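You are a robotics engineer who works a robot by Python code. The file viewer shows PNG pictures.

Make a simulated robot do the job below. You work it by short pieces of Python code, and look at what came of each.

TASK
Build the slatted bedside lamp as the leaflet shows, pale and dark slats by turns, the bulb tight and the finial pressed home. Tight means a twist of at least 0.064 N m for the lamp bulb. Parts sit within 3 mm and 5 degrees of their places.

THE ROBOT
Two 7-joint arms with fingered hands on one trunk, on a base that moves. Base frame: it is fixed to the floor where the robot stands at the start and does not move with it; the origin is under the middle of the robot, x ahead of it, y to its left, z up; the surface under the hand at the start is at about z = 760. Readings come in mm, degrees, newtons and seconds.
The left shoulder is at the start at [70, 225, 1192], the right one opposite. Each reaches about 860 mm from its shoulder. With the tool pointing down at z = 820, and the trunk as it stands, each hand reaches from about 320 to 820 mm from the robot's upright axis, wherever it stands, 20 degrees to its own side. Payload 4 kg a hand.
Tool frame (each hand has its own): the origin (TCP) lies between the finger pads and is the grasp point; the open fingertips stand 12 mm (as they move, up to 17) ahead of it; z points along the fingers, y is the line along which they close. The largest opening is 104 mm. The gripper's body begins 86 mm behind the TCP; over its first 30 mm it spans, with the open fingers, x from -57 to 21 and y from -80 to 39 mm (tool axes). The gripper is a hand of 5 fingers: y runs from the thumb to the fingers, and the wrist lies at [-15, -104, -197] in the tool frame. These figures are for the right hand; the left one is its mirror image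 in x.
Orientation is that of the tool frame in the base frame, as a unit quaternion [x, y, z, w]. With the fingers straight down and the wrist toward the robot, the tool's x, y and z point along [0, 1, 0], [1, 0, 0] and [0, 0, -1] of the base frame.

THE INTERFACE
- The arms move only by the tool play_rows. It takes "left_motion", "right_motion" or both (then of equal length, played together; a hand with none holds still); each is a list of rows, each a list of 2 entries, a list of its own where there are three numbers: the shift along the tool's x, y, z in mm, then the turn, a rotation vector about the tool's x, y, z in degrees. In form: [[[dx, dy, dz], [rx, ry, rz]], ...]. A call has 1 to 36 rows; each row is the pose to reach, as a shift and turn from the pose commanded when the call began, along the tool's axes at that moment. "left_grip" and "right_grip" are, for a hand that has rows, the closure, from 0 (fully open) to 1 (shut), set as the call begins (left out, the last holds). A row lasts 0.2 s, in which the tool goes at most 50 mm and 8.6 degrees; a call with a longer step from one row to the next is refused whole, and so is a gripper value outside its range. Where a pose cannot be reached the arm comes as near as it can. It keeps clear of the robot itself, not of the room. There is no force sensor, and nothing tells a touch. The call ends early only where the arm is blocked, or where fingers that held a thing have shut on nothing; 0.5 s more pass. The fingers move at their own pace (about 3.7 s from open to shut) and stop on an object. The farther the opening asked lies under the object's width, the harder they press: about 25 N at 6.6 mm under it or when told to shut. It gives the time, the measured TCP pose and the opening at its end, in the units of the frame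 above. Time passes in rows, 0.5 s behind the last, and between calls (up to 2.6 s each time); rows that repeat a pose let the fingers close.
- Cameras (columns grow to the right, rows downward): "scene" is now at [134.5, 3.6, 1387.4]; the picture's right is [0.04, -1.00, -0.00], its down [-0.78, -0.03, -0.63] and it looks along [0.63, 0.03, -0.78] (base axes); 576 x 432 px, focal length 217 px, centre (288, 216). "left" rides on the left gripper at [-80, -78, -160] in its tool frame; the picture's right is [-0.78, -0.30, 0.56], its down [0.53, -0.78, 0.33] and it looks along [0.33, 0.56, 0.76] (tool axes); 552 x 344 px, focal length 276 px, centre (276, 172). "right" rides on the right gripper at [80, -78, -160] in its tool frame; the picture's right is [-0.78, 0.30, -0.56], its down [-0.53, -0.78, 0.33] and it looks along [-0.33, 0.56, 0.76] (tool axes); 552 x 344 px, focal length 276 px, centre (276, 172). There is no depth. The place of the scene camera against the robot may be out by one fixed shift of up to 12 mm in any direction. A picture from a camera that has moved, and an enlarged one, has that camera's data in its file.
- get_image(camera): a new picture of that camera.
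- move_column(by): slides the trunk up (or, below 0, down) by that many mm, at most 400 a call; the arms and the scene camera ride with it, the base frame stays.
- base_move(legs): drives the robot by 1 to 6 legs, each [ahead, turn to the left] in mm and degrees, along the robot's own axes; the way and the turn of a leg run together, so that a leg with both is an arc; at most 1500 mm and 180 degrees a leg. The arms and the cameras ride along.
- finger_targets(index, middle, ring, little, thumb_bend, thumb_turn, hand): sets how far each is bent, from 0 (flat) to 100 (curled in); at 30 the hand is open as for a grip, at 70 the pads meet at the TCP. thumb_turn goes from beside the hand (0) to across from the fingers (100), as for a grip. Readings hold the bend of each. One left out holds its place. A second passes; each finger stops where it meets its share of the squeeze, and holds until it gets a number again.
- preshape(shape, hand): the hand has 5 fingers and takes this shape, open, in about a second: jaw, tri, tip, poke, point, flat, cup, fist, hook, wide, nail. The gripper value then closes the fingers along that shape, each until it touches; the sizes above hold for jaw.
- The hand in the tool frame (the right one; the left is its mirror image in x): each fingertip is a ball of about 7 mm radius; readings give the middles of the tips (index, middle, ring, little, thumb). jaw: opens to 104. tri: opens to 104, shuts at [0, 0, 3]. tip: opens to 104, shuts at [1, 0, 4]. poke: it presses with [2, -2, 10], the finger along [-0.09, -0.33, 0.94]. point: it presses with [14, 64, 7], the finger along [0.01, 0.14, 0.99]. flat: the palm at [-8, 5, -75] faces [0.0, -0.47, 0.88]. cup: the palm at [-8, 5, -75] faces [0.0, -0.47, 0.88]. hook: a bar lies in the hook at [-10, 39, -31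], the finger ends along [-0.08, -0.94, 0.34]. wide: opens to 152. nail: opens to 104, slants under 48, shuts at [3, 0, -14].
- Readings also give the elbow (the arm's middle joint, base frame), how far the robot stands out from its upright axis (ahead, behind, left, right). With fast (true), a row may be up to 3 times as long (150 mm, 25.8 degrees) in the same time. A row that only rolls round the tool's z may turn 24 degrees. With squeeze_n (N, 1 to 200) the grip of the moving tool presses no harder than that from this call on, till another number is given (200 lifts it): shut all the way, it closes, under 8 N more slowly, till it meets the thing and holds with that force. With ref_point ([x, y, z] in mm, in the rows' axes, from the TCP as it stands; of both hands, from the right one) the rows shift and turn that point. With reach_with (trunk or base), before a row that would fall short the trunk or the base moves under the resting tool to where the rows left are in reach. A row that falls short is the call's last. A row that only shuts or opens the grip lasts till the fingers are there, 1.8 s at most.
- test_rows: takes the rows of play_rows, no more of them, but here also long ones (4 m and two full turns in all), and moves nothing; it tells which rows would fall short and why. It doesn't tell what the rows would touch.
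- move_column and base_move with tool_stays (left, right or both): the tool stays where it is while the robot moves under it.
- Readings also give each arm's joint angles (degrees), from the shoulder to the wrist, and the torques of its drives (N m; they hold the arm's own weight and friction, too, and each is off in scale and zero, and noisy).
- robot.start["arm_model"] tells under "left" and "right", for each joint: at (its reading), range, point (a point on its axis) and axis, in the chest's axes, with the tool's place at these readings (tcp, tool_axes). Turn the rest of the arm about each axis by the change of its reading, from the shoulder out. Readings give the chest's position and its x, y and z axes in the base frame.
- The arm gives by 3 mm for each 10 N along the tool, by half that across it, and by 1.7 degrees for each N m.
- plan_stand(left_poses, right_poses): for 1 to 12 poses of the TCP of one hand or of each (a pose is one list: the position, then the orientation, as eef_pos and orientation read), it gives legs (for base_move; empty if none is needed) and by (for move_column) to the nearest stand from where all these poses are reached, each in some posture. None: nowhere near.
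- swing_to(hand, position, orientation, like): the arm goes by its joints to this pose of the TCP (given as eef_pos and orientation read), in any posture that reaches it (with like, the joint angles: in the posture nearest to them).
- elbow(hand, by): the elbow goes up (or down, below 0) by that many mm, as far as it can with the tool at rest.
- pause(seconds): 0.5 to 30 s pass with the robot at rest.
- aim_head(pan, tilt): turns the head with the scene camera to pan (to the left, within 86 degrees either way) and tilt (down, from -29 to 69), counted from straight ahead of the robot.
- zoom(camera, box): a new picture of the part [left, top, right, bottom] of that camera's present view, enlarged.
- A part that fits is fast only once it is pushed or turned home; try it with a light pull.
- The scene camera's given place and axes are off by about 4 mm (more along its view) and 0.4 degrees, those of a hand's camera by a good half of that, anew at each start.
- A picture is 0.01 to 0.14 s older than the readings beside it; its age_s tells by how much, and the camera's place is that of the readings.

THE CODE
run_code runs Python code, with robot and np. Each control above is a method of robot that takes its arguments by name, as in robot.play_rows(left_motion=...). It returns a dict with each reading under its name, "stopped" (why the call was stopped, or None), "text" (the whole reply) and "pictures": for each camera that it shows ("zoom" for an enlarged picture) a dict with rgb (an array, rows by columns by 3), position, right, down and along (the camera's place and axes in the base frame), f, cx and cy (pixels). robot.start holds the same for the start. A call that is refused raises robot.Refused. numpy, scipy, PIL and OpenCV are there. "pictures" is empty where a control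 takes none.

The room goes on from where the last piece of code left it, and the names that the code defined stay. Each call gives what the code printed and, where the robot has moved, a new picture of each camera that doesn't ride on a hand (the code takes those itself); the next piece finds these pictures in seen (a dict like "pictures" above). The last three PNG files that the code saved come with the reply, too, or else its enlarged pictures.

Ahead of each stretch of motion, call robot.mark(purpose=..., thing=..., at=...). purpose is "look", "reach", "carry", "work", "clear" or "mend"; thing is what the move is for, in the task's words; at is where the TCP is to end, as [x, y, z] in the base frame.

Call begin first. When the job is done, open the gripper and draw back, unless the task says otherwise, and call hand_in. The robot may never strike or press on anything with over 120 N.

Request:
begin()

```text
The code runs in /workdir/runs/start0.
t: 0.0
left_eef_pos: [570.1, 126.4, 1019.2]
left_orientation: [0.706, 0.708, 0.0, 0.0]
left_grip_width: 103.6
left_shape: jaw
left_bend: [30.0, 30.0, 30.0, 30.0, 30.0, 97.0]
left_fingertips: [[-5.9, 58.4, 3.3], [11.3, 58.3, 3.3], [28.6, 60.1, 0.7], [42.8, 57.4, -18.5], [0.4, -59.2, 1.4]]
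left_joint angles: [45.7, 9.0, -22.9, 108.7, 12.6, -112.9, 26.8]
left_joint torques: [15.2, -0.92, 3.11, 4.25, -0.28, 0.71, 0.07]
left_elbow: [314.2, 271.0, 976.8]
right_eef_pos: [447.2, -309.3, 1032.3]
right_orientation: [0.707, 0.707, 0.001, 0.0]
right_grip_width: 103.8
right_shape: jaw
right_bend: [30.0, 30.0, 30.0, 30.0, 30.0, 97.0]
right_fingertips: [[6.7, 57.8, 3.3], [-10.5, 59.0, 3.3], [-28.4, 58.6, 0.1], [-42.9, 56.1, -19.3], [0.7, -58.9, 2.1]]
right_joint angles: [26.8, 49.8, -0.9, 133.1, 51.6, -107.2, 33.6]
right_joint torques: [10.56, 8.99, 3.92, 1.03, -0.56, 0.67, 0.08]
right_elbow: [184.4, -480.5, 1012.2]
trunk travel left (down, up): [-687.0, 253.0]
robot x, y, heading: [2.7, 0.9, -0.1]
stands out: [647.0, 270.0, 333.0, 558.0]
chest position: [-0.3, -0.8, 1192.1]
chest axes: [[1.0, 0.0, -0.0002], [0.0, 1.0, 0.0001], [0.0002, -0.0001, 1.0]]
head pan, tilt: [2.5, 51.0]
at 0 s; pictures: scene
```

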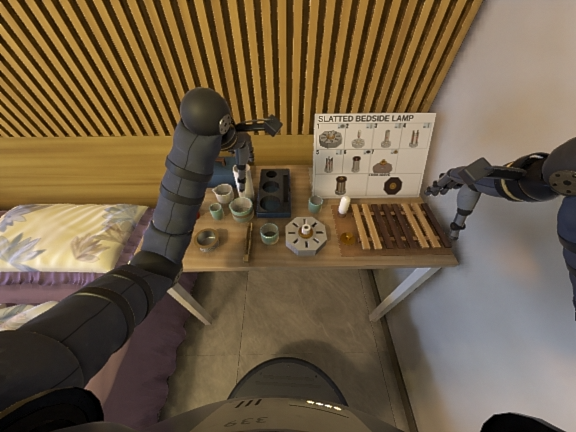

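```python
from PIL import Image
import json
def sv(p,name,scale=1):
    im=Image.fromarray(np.asarray(p['rgb']).astype(np.uint8))
    if scale!=1: im=im.resize((int(im.width*scale),int(im.height*scale)),Image.LANCZOS)
    im.save(name)
z=robot.zoom(camera='scene',box=[305,105,441,207]); p=z['pictures']['zoom']; print(p['rgb'].shape,{k:v for k,v in p.items() if k!='rgb'}); sv(p,'a.png',2)
z=robot.zoom(camera='scene',box=[275,180,465,275]); p=z['pictures']['zoom']; print(p['rgb'].shape); sv(p,'b.png',2)
print(z['text'])
print(robot.start.keys())
print(robot.start['arm_model'])
```

```text
(432, 576, 3) {'position': array([ 134.5,    3.6, 1387.4]), 'right': array([ 4.43e-02, -9.99e-01, -1.00e-04]), 'down': array([-0.7766, -0.0344, -0.6291]), 'along': array([ 0.6285,  0.028 , -0.7773]), 'f': 918.7, 'cx': -72.0, 'cy': 470.1, 'age_s': 0.025}
(432, 576, 3)
3.03 times; it has an f, cx and cy of its own
dict_keys(['stopped', 'text', 't', 'left_eef_pos', 'left_orientation', 'left_grip_width', 'left_shape', 'left_bend', 'left_fingertips', 'left_joint angles', 'left_joint torques', 'left_elbow', 'right_eef_pos', 'right_orientation', 'right_grip_width', 'right_shape', 'right_bend', 'right_fingertips', 'right_joint angles', 'right_joint torques', 'right_elbow', 'trunk travel left (down, up)', 'robot x, y, heading', 'stands out', 'chest position', 'chest axes', 'head pan, tilt', 'pictures', 'arm_model'])
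{'left': {'at': [45.7, 9.03, -22.93, 108.74, 12.64, -112.86, 26.76], 'range': [[-66.0, 170.0], [-23.0, 147.0], [-147.0, 147.0], [2.0, 144.0], [-164.0, 164.0], [-115.0, 115.0], [-172.0, 172.0]], 'point': [[69.8, 155.1, 0.1], [69.8, 225.1, 0.1], [139.8, 240.6, -68.2], [316.8, 269.2, -215.2], [376.6, 228.5, -144.4], [465.8, 141.1, 25.4], [499.0, 141.1, -18.5]], 'axis': [[0.0, -1.0, 0.0001], [0.6983, 0.0001, 0.7158], [-0.7069, -0.1569, 0.6897], [-0.1687, -0.9096, -0.3798], [-0.4233, 0.4148, -0.8055], [-0.3594, -0.893, -0.271], [-0.6019, -0.0001, 0.7986]], 'slides': [False, False, False, False, False, False, False], 'tcp': [570.3, 126.1, -171.8], 'tool_axes': [[-0.0002, 1.0, 0.0], [1.0, 0.0002, 0.0001], [0.0001, 0.0, -1.0]]}, 'right': {'at': [26.75, 49.79, -0.9, 133.09, 51.62, -107.19, 33.64], 'range': [[-66.0, 170.0], [-23.0, 147.0], [-147.0, 147.0], [2.0, 144.0], [-164.0, 164.0], [-115.0, 115.0], [-172.0, 172.0]], 'point': [[69.8, -154.9, 0.1], [69.8, -224.9, 0.1], [98.6, -300.5, -57.0], [183.7, -476.7, -181.3], [245.6, -435.3, -112.8], [342.0, -323.7, 37.9], [375.1, -323.7, -6.1]], 'axis': [[0.0, -1.0, 0.0001], [-0.8929, 0.0, -0.4503], [0.2907, -0.7638, -0.5763], [-0.3299, -0.6454, 0.6889], [0.4573, 0.5292, 0.7147], [0.4425, -0.8325, 0.3333], [0.6018, 0.0002, -0.7987]], 'slides': [False, False, False, False, False, False, False], 'tcp': [446.4, -308.7, -159.4], 'tool_axes': [[-0.0001, 1.0, 0.0001], [1.0, 0.0001, -0.0001], [-0.0001, 0.0001, -1.0]]}}
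at 0 s; pictures: a.png, b.png
```

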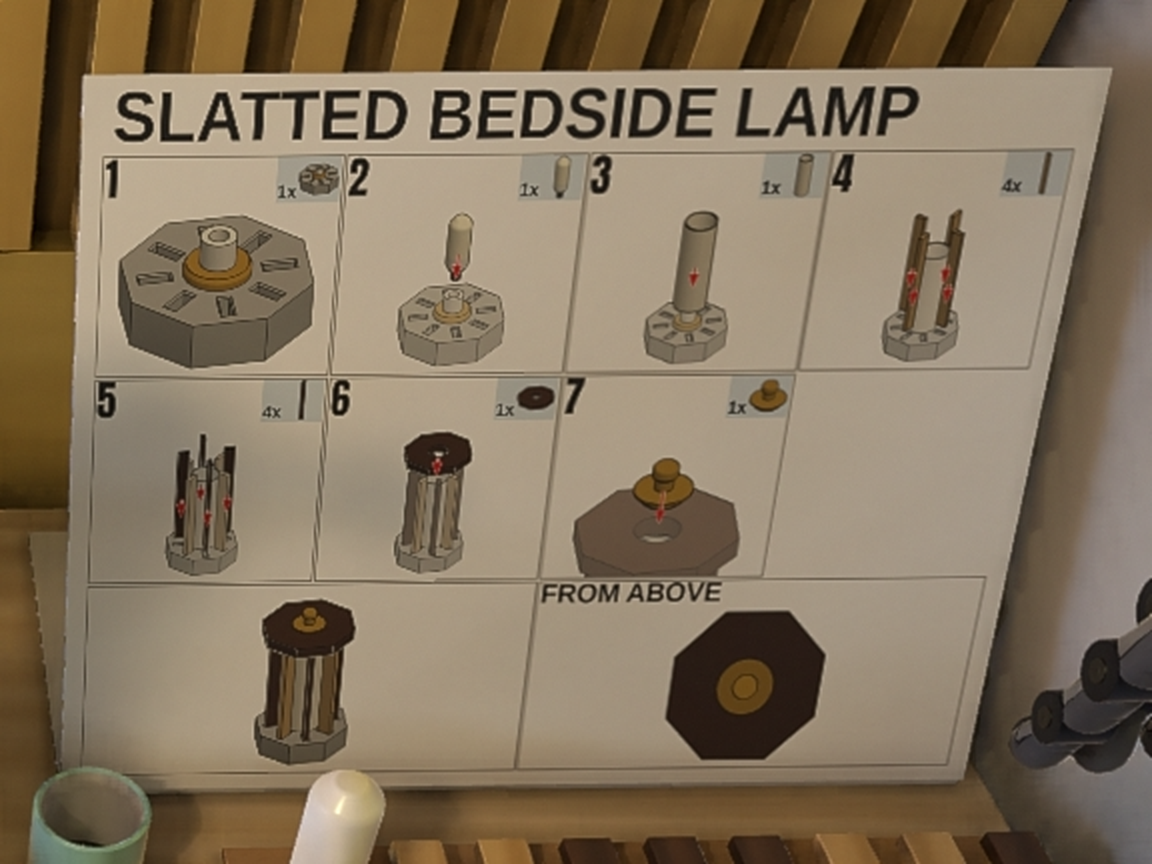

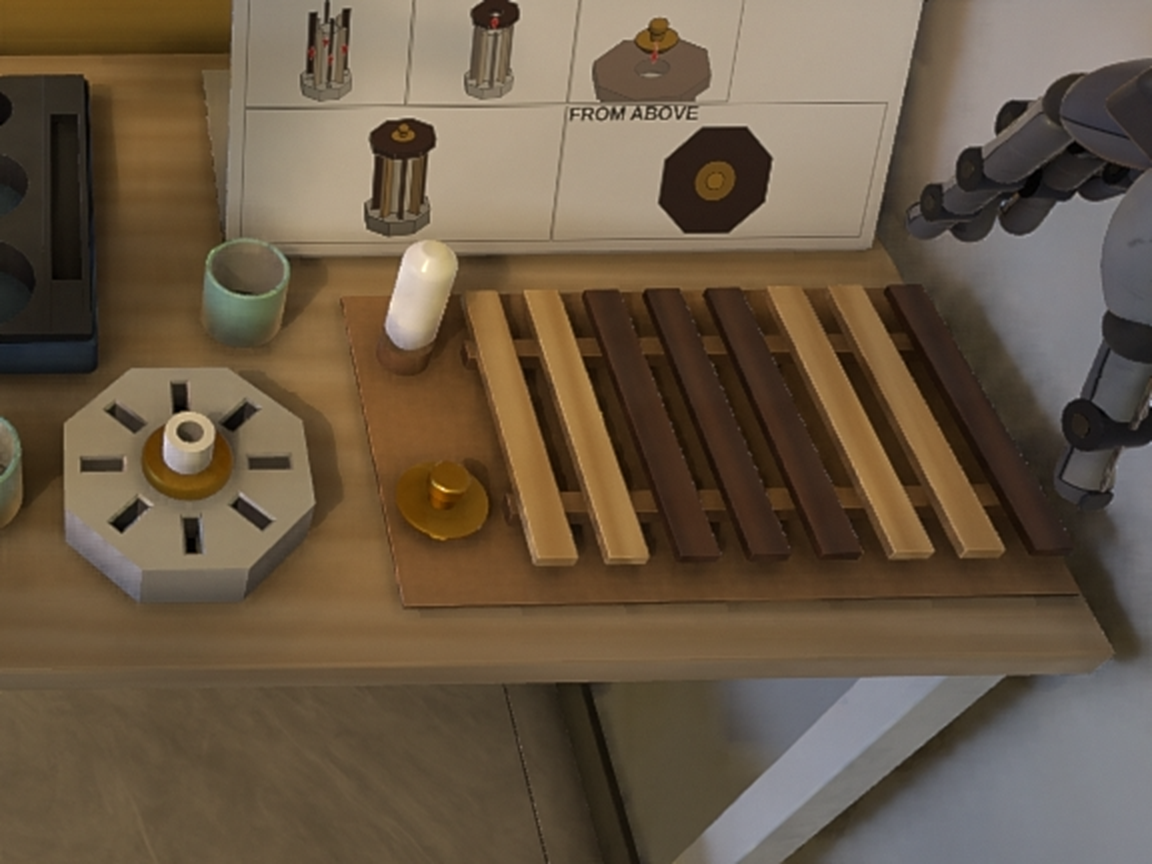

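```python
z=robot.zoom(camera='scene',box=[170,150,310,275]); p=z['pictures']['zoom']; sv(p,'a.png',2)
z=robot.get_image(camera='left'); p=z['pictures']['left']; sv(p,'b.png',2)
z=robot.get_image(camera='right'); p=z['pictures']['right']; sv(p,'c.png',2)
```

```text
at 0 s; pictures: a.png, b.png, c.png
```

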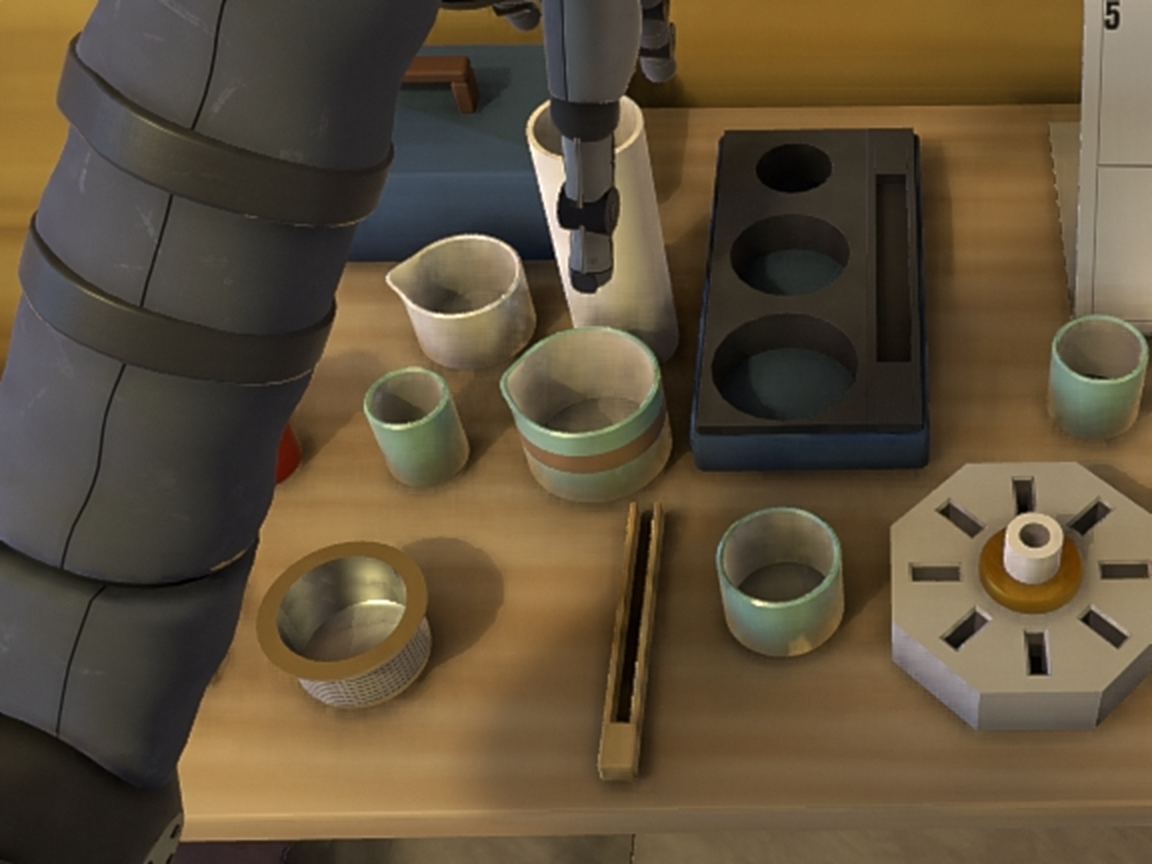

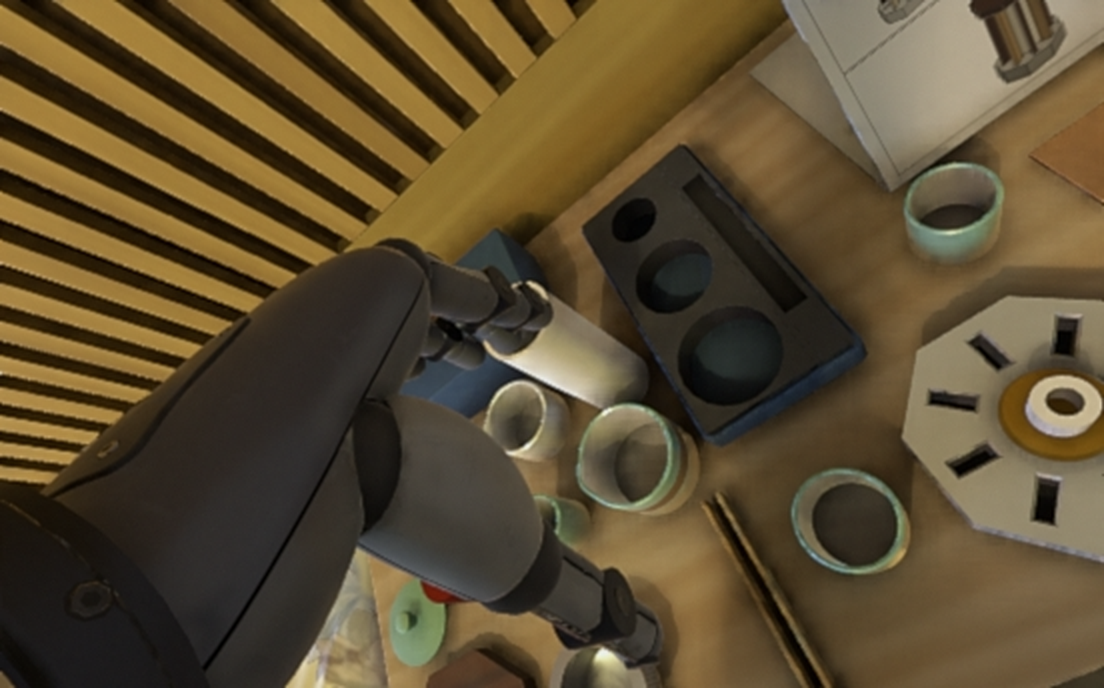

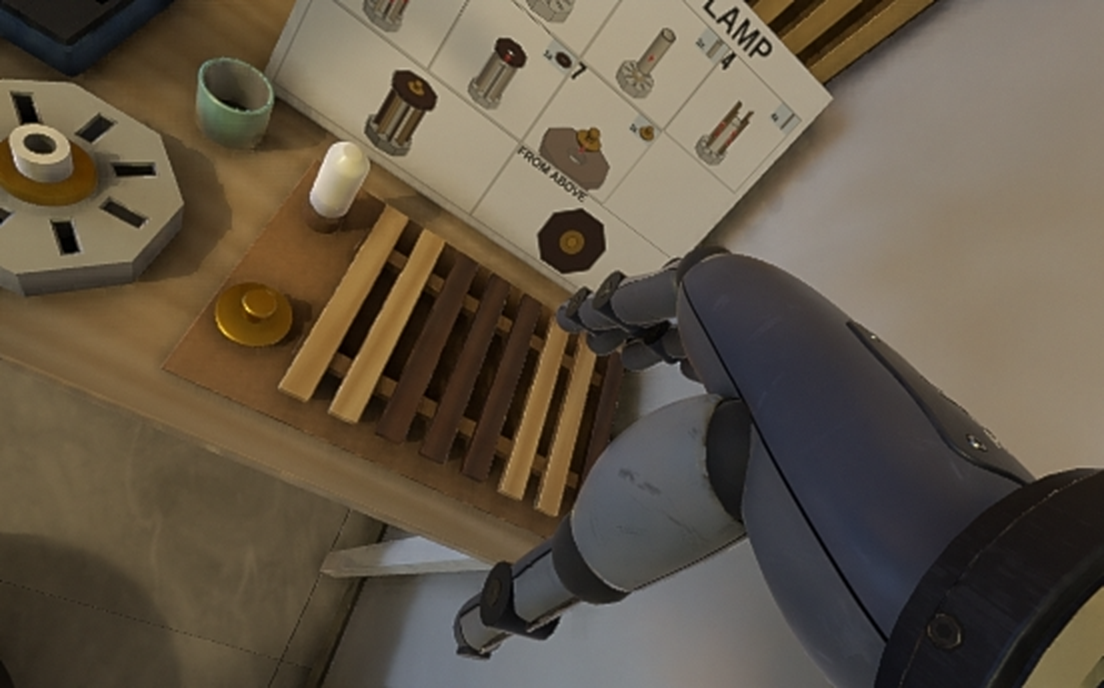

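```python
z=robot.zoom(camera='scene',box=[312,120,376,168]); p=z['pictures']['zoom']; sv(p,'a.png',2)
z=robot.zoom(camera='scene',box=[370,120,434,168]); p=z['pictures']['zoom']; sv(p,'b.png',2)
z=robot.zoom(camera='scene',box=[312,148,382,200]); p=z['pictures']['zoom']; sv(p,'c.png',2)
```

```text
at 0 s; pictures: a.png, b.png, c.png
```

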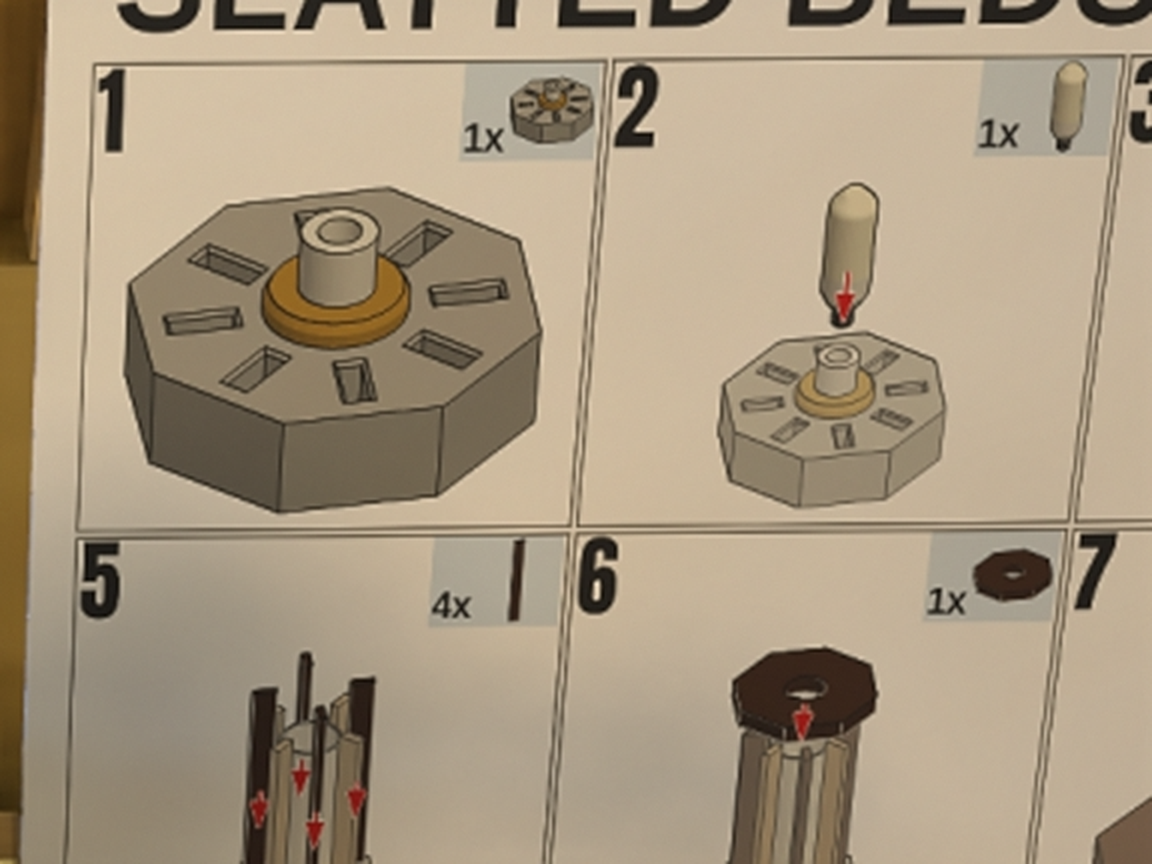

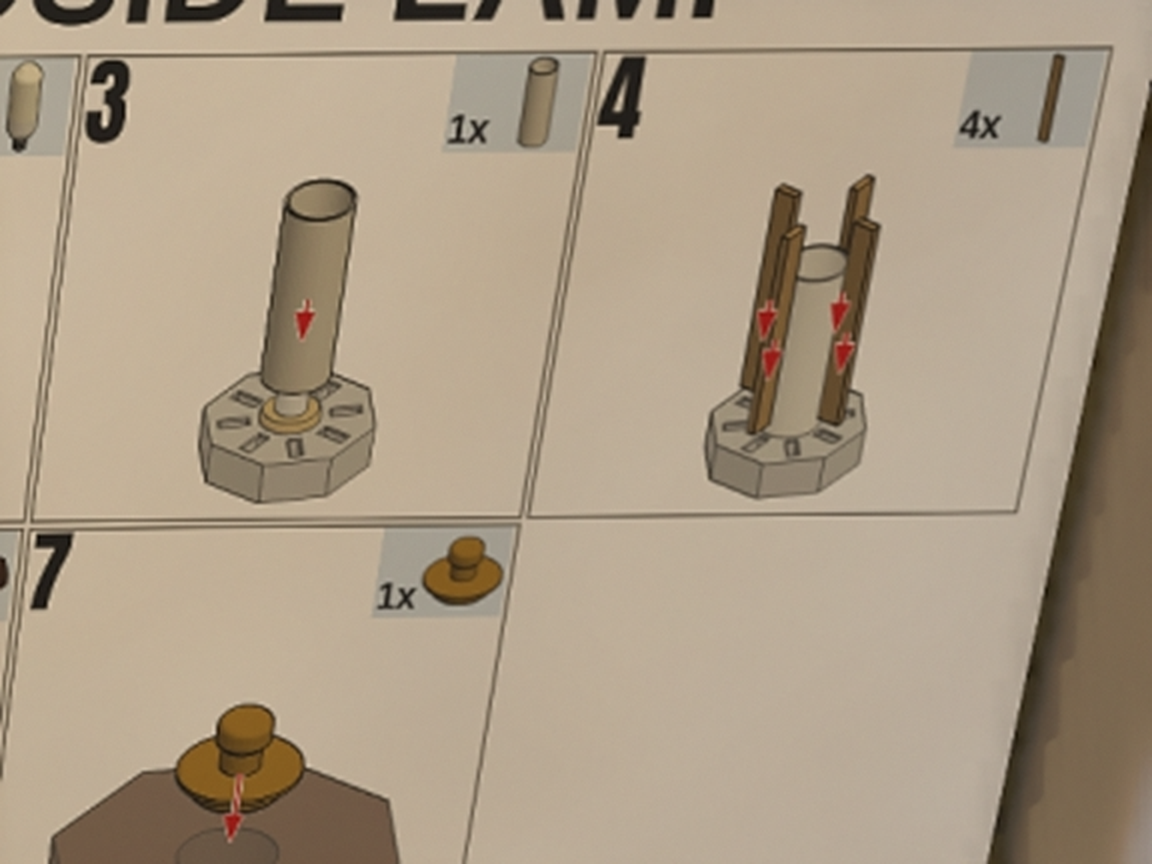

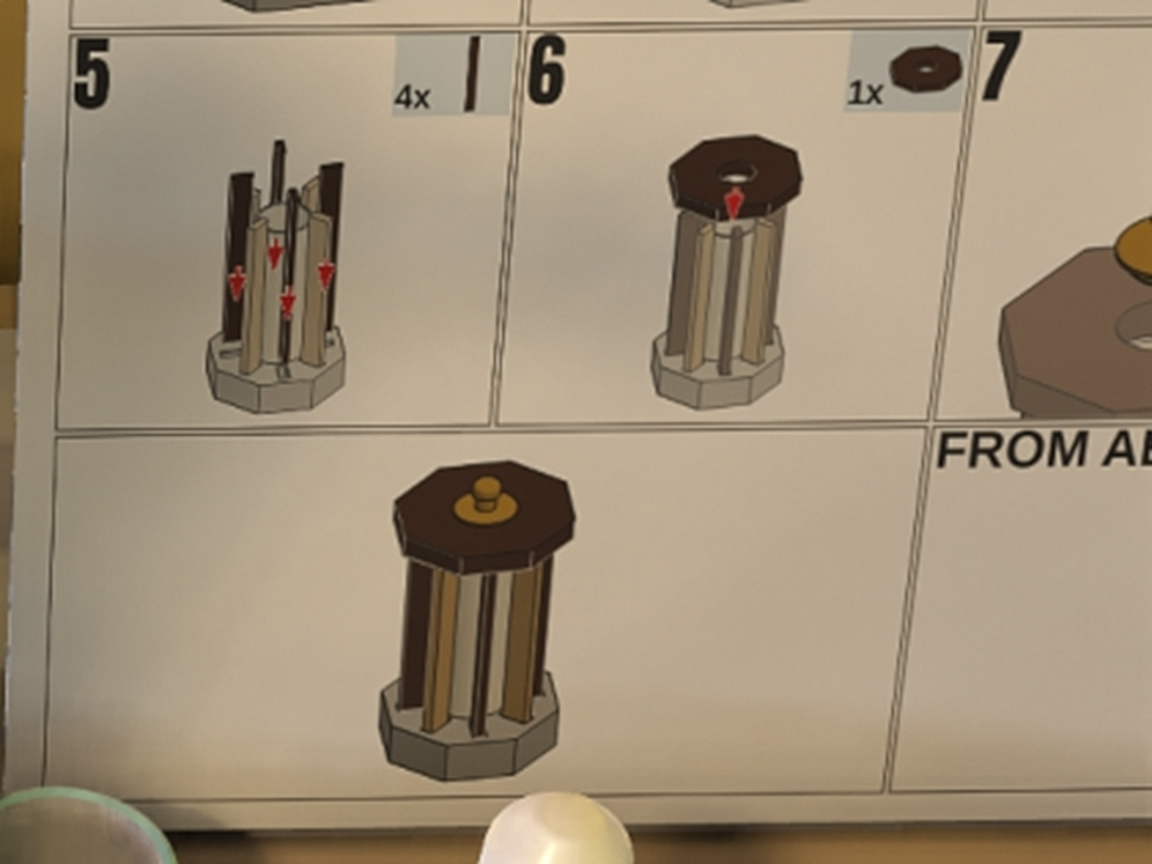

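```python
from scipy.spatial.transform import Rotation as Rot
np.set_printoptions(precision=2,suppress=True,linewidth=160)
PIC={}
def Z(cam,box,name,scale=2):
    z=robot.zoom(camera=cam,box=list(box)); p=z['pictures']['zoom']; p=dict(p); p['scale']=scale; PIC[name]=p; sv(p,name+'.png',scale); return p
def G(cam,name,scale=2):
    z=robot.get_image(camera=cam); p=dict(z['pictures'][cam]); p['scale']=scale; PIC[name]=p; sv(p,name+'.png',scale); return p
def ray(p,u,v):
    if isinstance(p,str): p=PIC[p]
    s=p.get('scale',1); u=u/s; v=v/s
    d=np.array(p['along'])+np.array(p['right'])*(u-p['cx'])/p['f']+np.array(p['down'])*(v-p['cy'])/p['f']
    return np.array(p['position'],float),d/np.linalg.norm(d)
def hit(p,u,v,z):
    o,d=ray(p,u,v); return o+d*(z-o[2])/d[2]
def proj(p,X):
    if isinstance(p,str): p=PIC[p]
    X=np.asarray(X,float)-np.array(p['position']); s=p.get('scale',1)
    a=X@np.array(p['along'])
    return np.stack([(p['cx']+p['f']*(X@np.array(p['right']))/a)*s,(p['cy']+p['f']*(X@np.array(p['down']))/a)*s],-1)
def tri(*obs):
    A=np.zeros((3,3));b=np.zeros(3);R=[]
    for p,u,v in obs:
        o,d=ray(p,u,v); M=np.eye(3)-np.outer(d,d); A+=M; b+=M@o; R.append((o,d))
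    X=np.linalg.solve(A,b)
    return X,[round(float(np.linalg.norm(np.cross(X-o,d))),1) for o,d in R]
Z('scene',[276,208,340,256],'s_base')
Z('left',[432,120,552,300],'l_base')
Z('right',[0,20,192,180],'r_base')
for k in PIC: print(k,PIC[k]['rgb'].shape,{a:b for a,b in PIC[k].items() if a!='rgb'})
```

```text
s_base (432, 576, 3) {'position': array([ 134.5,    3.6, 1387.4]), 'right': array([ 0.04, -1.  , -0.  ]), 'down': array([-0.78, -0.03, -0.63]), 'along': array([ 0.63,  0.03, -0.78]), 'f': 1952.3, 'cx': 108.0, 'cy': 72.0, 'age_s': 0.025, 'scale': 2}
l_base (344, 552, 3) {'position': array([ 491.4,   44.5, 1178.8]), 'right': array([-0.3 , -0.78, -0.56]), 'down': array([-0.78,  0.53, -0.33]), 'along': array([ 0.55,  0.34, -0.76]), 'f': 528.4, 'cx': 24.5, 'cy': 99.4, 'age_s': 0.025, 'scale': 2}
r_base (344, 552, 3) {'position': array([ 368. , -228.8, 1191.9]), 'right': array([ 0.3 , -0.78,  0.56]), 'down': array([-0.78, -0.53, -0.33]), 'along': array([ 0.56, -0.33, -0.76]), 'f': 594.5, 'cx': 593.4, 'cy': 326.8, 'age_s': 0.017, 'scale': 2}
at 0 s; pictures: s_base.png, l_base.png, r_base.png
```

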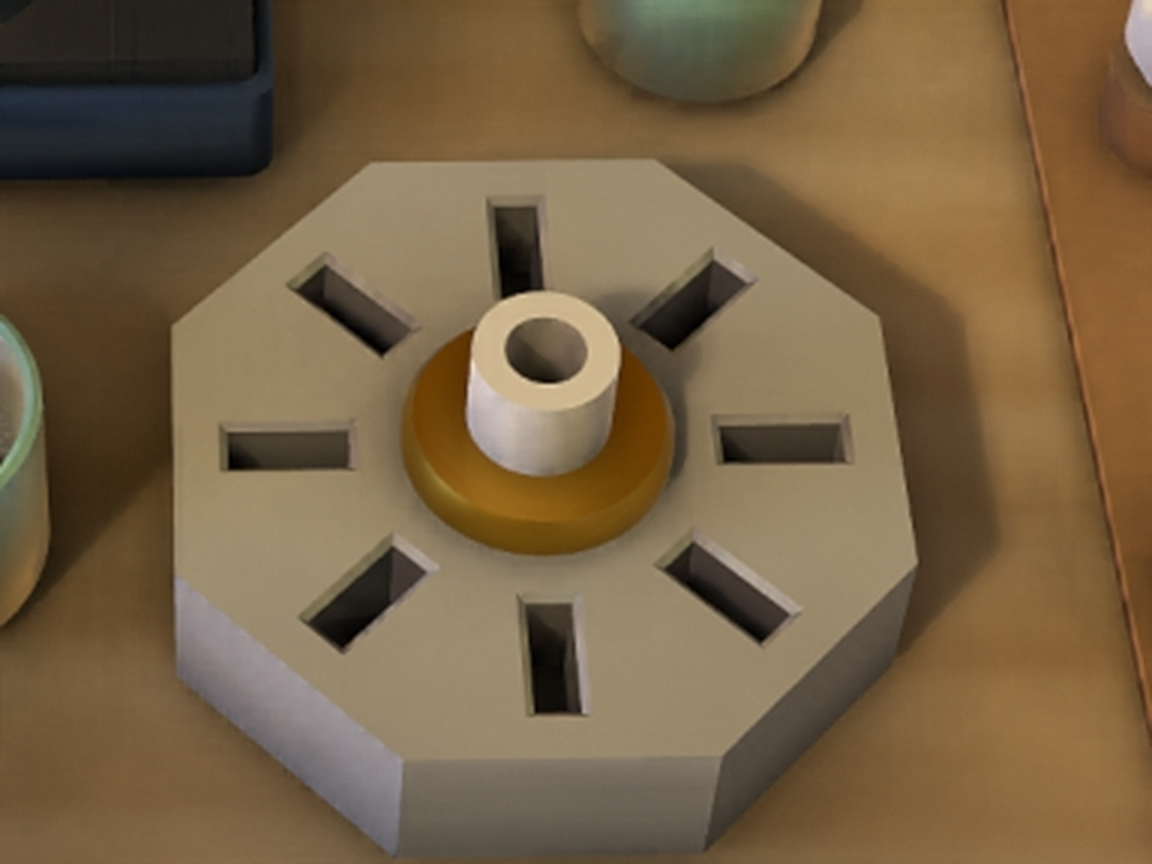

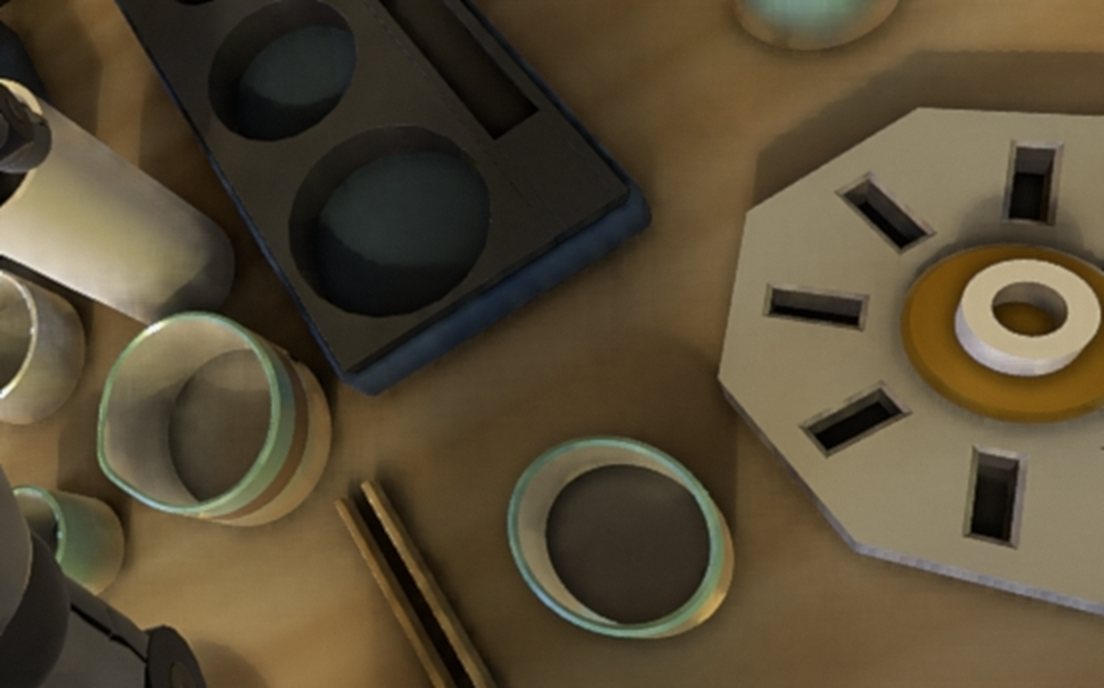

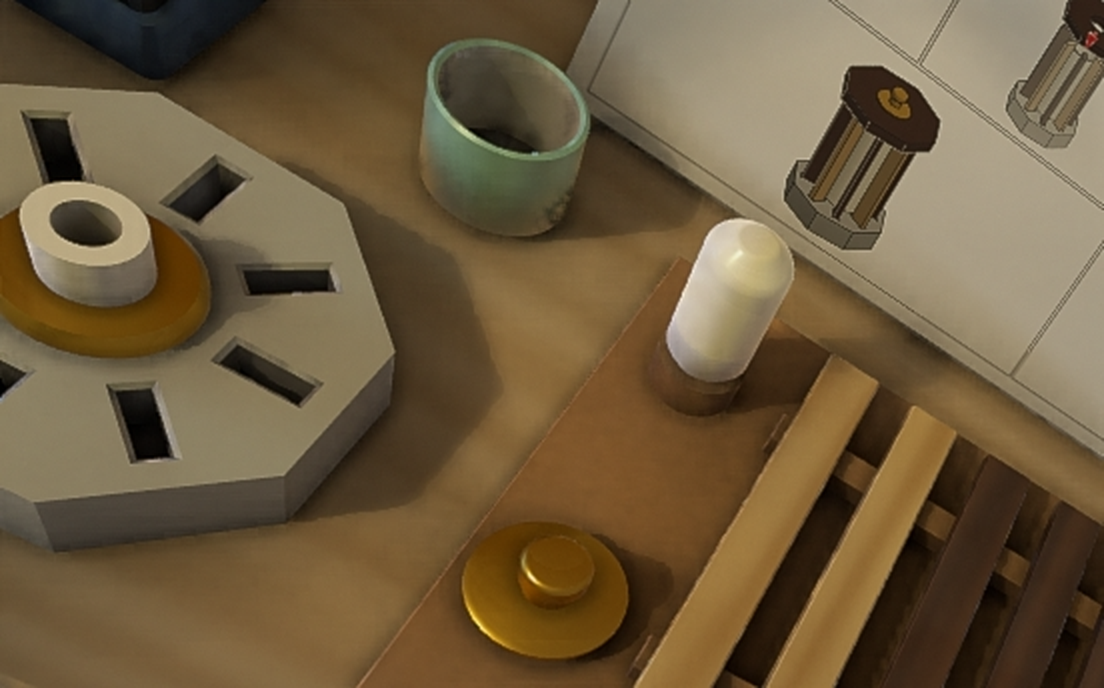

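```python
S=dict(A=(371,162),B=(655,159),C=(879,317),D=(917,563),E=(722,756),F=(402,760),G=(174,575),H=(171,326),O=(546,350))
R_=dict(A=(158,93),B=(346,203),C=(394,354),D=(285,477),E=(36,502),O=(85,222))
L_=dict(A=(747,212),B=(918,108),H=(719,377),G=(855,543),O=(1029,309))
for k in S:
    if k in R_: print(k,'sr',*tri(('s_base',*S[k]),('r_base',*R_[k])))
    if k in L_: print(k,'sl',*tri(('s_base',*S[k]),('l_base',*L_[k])))
    if k in L_ and k in R_: print(k,'lr',*tri(('r_base',*R_[k]),('l_base',*L_[k])))
for k in PIC: print(k,[np.array(PIC[k][a]).tolist() for a in ('position','right','down','along')])
Z('scene',[325,190,373,250],'s_bulb')
Z('scene',[345,195,455,260],'s_slats')
Z('right',[120,90,330,270],'r_slats')
```

```text
A sr [619.96  -5.6  782.72] [0.2, 0.2]
A sl [606.03  -8.65 802.3 ] [3.6, 3.6]
A lr [609.77 -13.37 797.17] [1.0, 1.0]
B sr [623.74 -61.9  782.5 ] [0.1, 0.1]
B sl [609.09 -62.53 802.83] [3.1, 3.1]
B lr [613.28 -67.69 797.42] [1.1, 1.1]
C sr [ 585.05 -103.88  783.58] [0.5, 0.5]
D sr [ 530.01 -107.44  782.86] [0.3, 0.3]
E sr [488.41 -70.15 782.66] [0.1, 0.1]
G sl [512.7   24.1  798.24] [3.9, 3.9]
H sl [566.62  27.1  799.9 ] [4.2, 4.2]
O sr [553.8  -37.77 812.38] [0.2, 0.2]
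O sl [543.05 -39.61 829.57] [3.3, 3.3]
O lr [545.79 -44.36 825.96] [1.2, 1.2]
s_base [[134.5, 3.6, 1387.4], [0.0443, -0.999, -0.0001], [-0.7766, -0.0344, -0.6291], [0.6285, 0.028, -0.7773]]
l_base [[491.4, 44.5, 1178.8], [-0.2965, -0.7758, -0.5569], [-0.7777, 0.5345, -0.3307], [0.5543, 0.3351, -0.762]]
r_base [[368.0, -228.8, 1191.9], [0.2953, -0.777, 0.5559], [-0.7764, -0.5342, -0.3343], [0.5567, -0.3329, -0.7611]]
at 0 s; pictures: s_bulb.png, s_slats.png, r_slats.png
```

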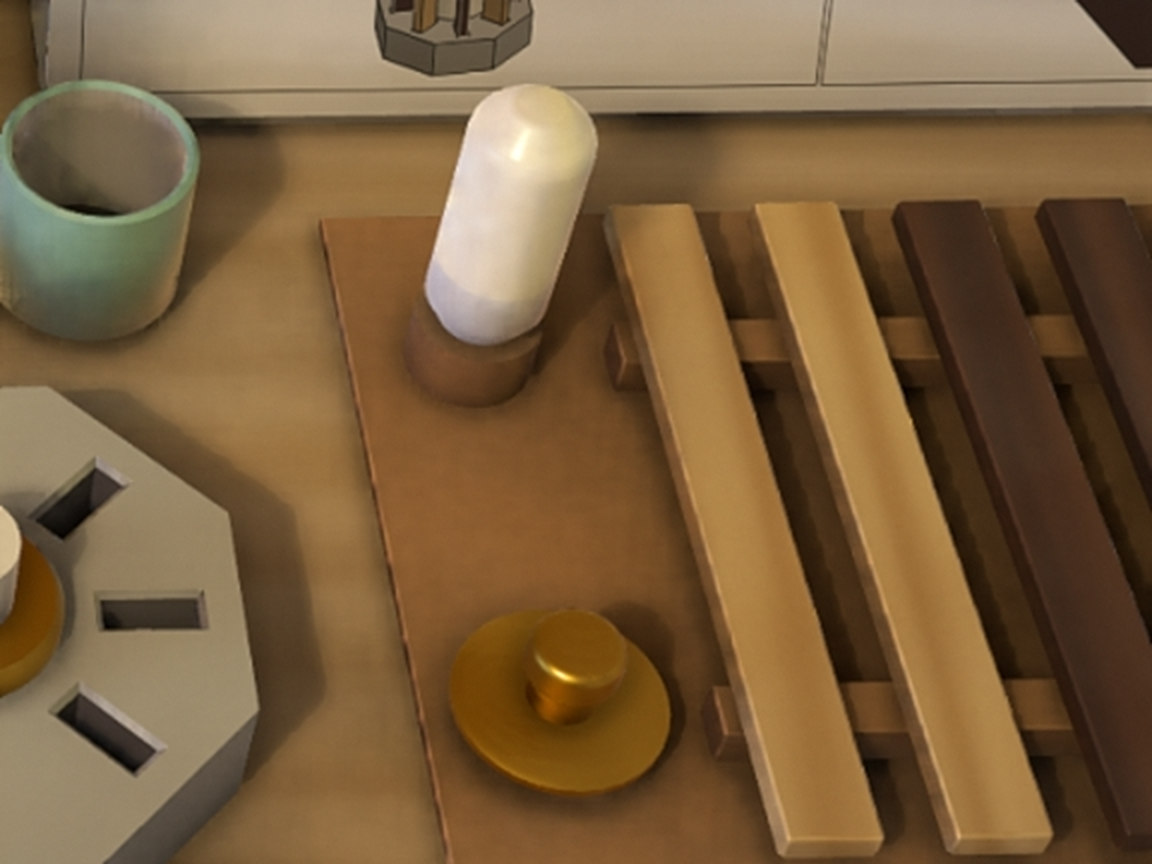

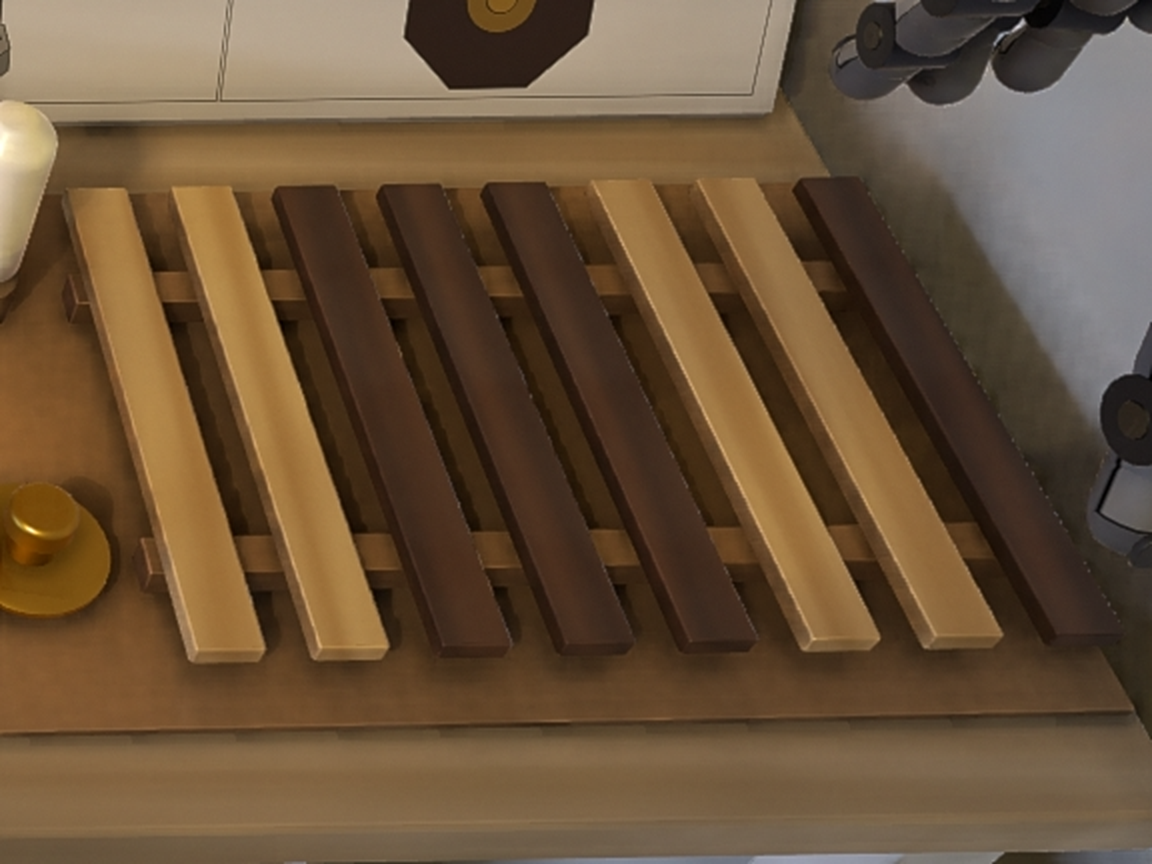

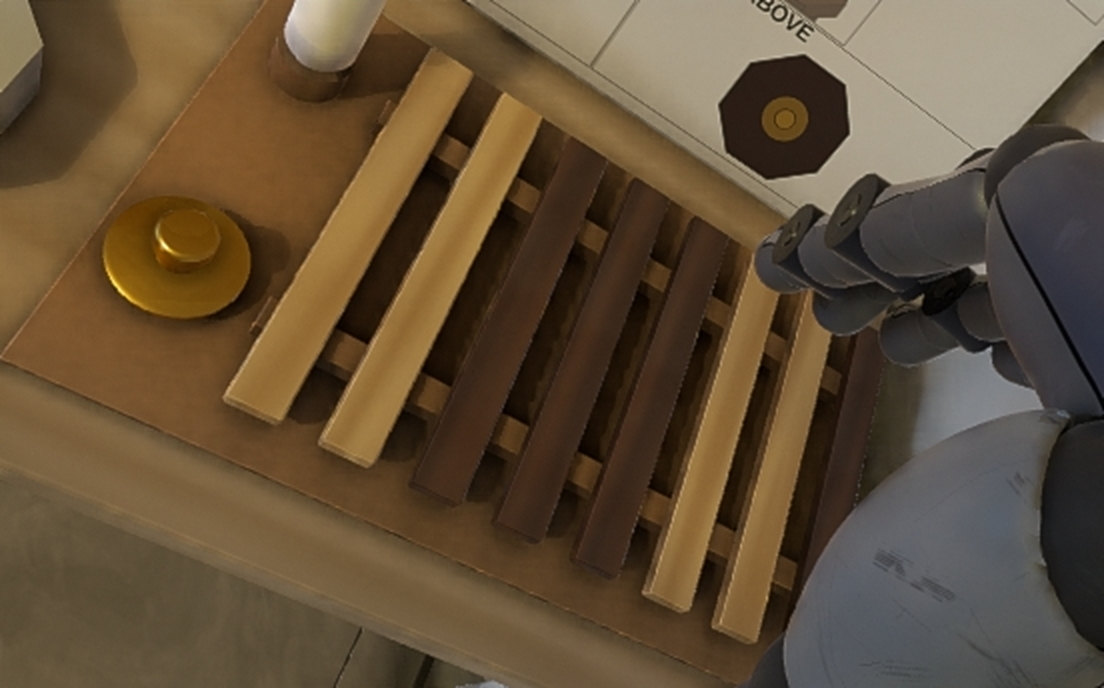

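```python
Z('scene',[415,160,525,250],'s_rh')
Z('scene',[205,105,315,200],'s_lh')
Z('right',[200,110,400,344],'r_own')
st=robot.start
def pose(st,h):
    return np.array(st[h+'_eef_pos'],float),Rot.from_quat(st[h+'_orientation'])
def tipsW(st,h):
    p,R=pose(st,h); return p+R.apply(np.array(st[h+'_fingertips']))
print(proj('s_rh',tipsW(st,'right')));print(proj('s_lh',tipsW(st,'left')));print(proj('r_own',tipsW(st,'right')))
PIC['s0']=dict(st['pictures']['scene'],scale=1)
print('wall',hit('s0',370,275,0),hit('s0',418,420,0))
print('table',hit('s0',458,262,760),hit('s0',421,196,760),hit('s0',190,267,760),hit('s0',290,165,760))
```

```text
[[163.79 323.11]
 [234.37 321.89]
 [317.87 316.05]
 [432.57 266.27]
 [399.33 724.23]]
[[519.47 505.48]
 [463.43 504.24]
 [406.81 492.12]
 [346.93 442.65]
 [433.28 770.05]]
[[507.77 136.9 ]
 [555.25 167.23]
 [608.14 198.01]
 [692.21 210.63]
 [370.62 590.96]]
wall [ 769.35 -521.59    0.  ] [  58.13 -607.6     0.  ]
table [ 477.9 -521.5  760. ] [ 768.81 -503.48  760.  ] [423.31 323.19 760.  ] [943.46  30.39 760.  ]
at 0 s; pictures: s_rh.png, s_lh.png, r_own.png
```

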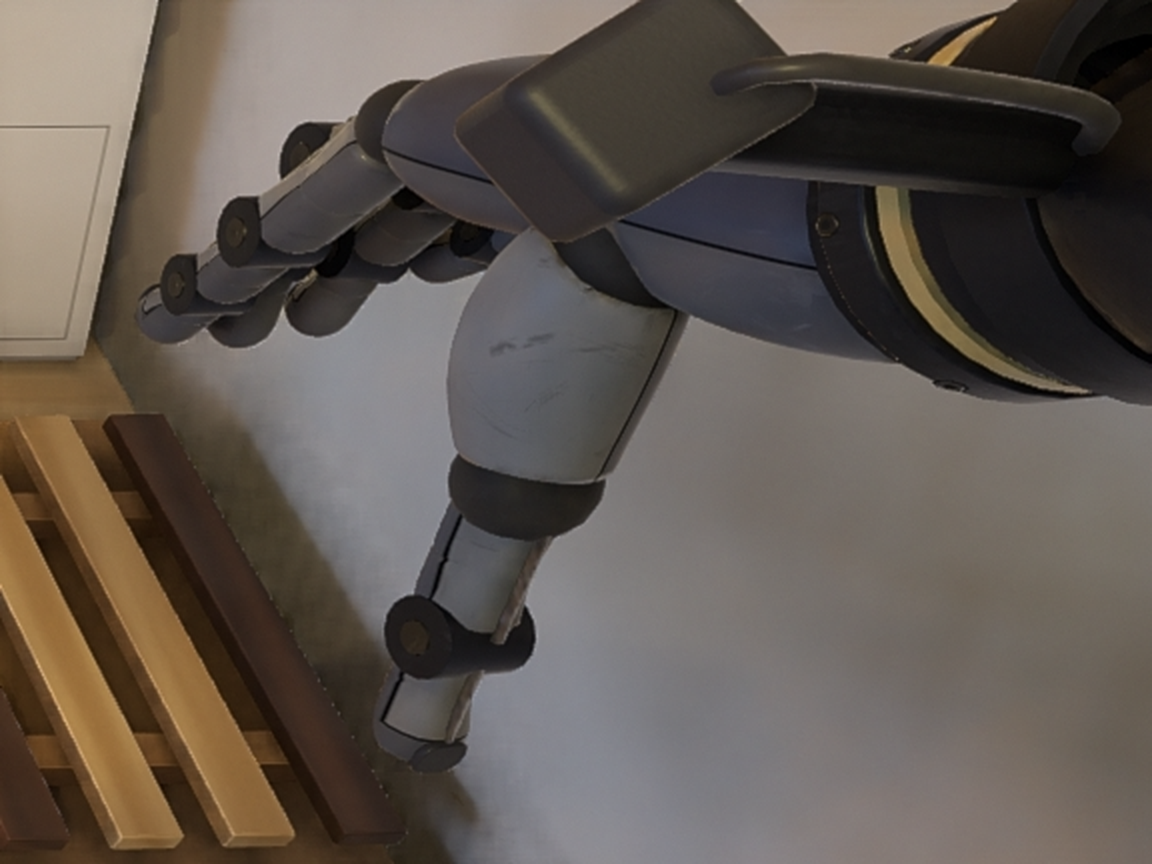

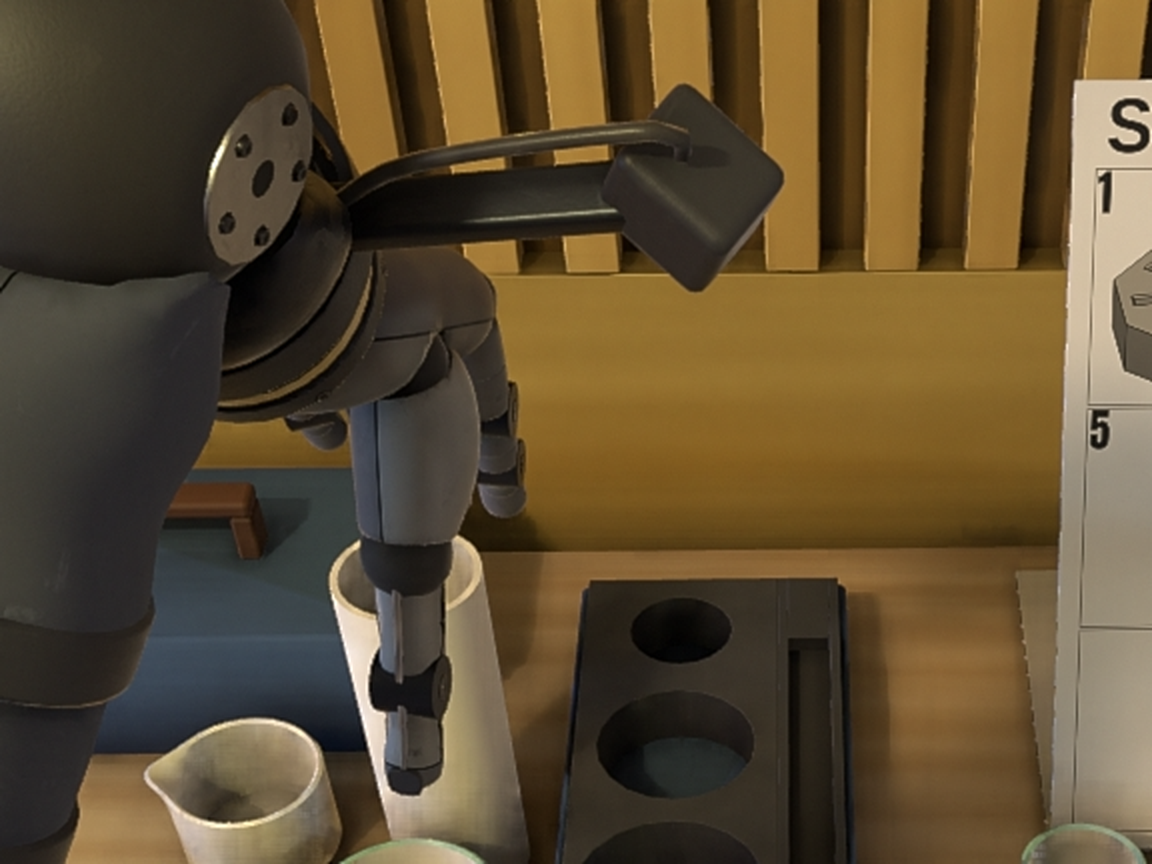

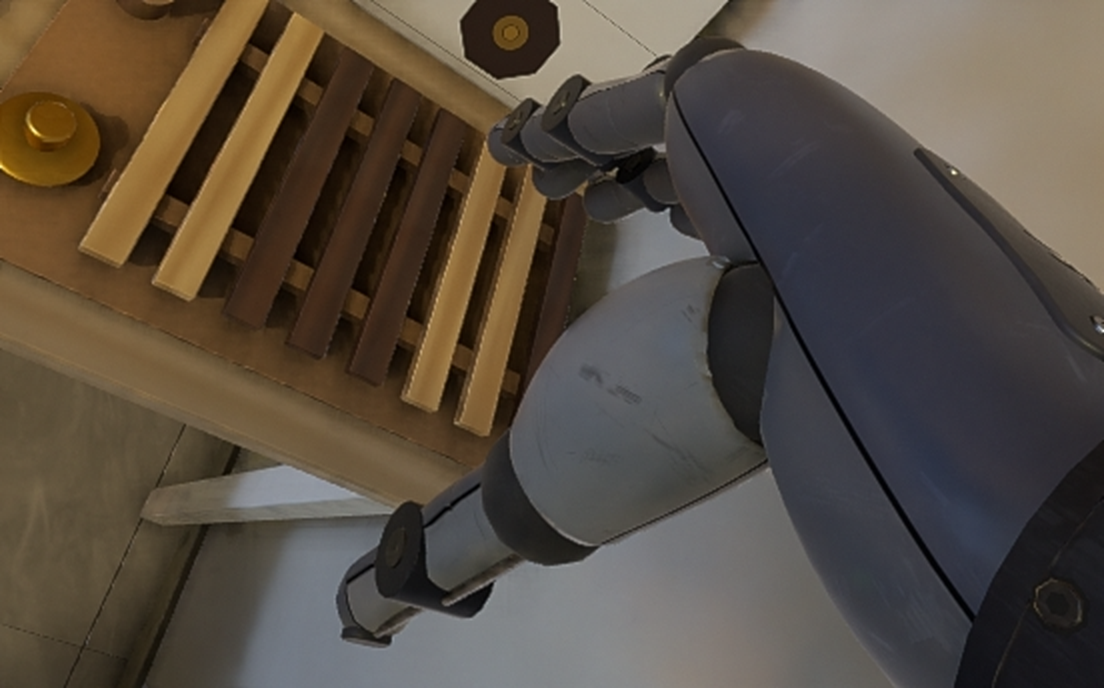

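```python
Z('scene',[300,250,480,420],'s_wall')
Z('scene',[100,220,300,400],'s_bed')
Z('left',[180,120,380,344],'l_own')
```

```text
at 0 s; pictures: s_wall.png, s_bed.png, l_own.png
```

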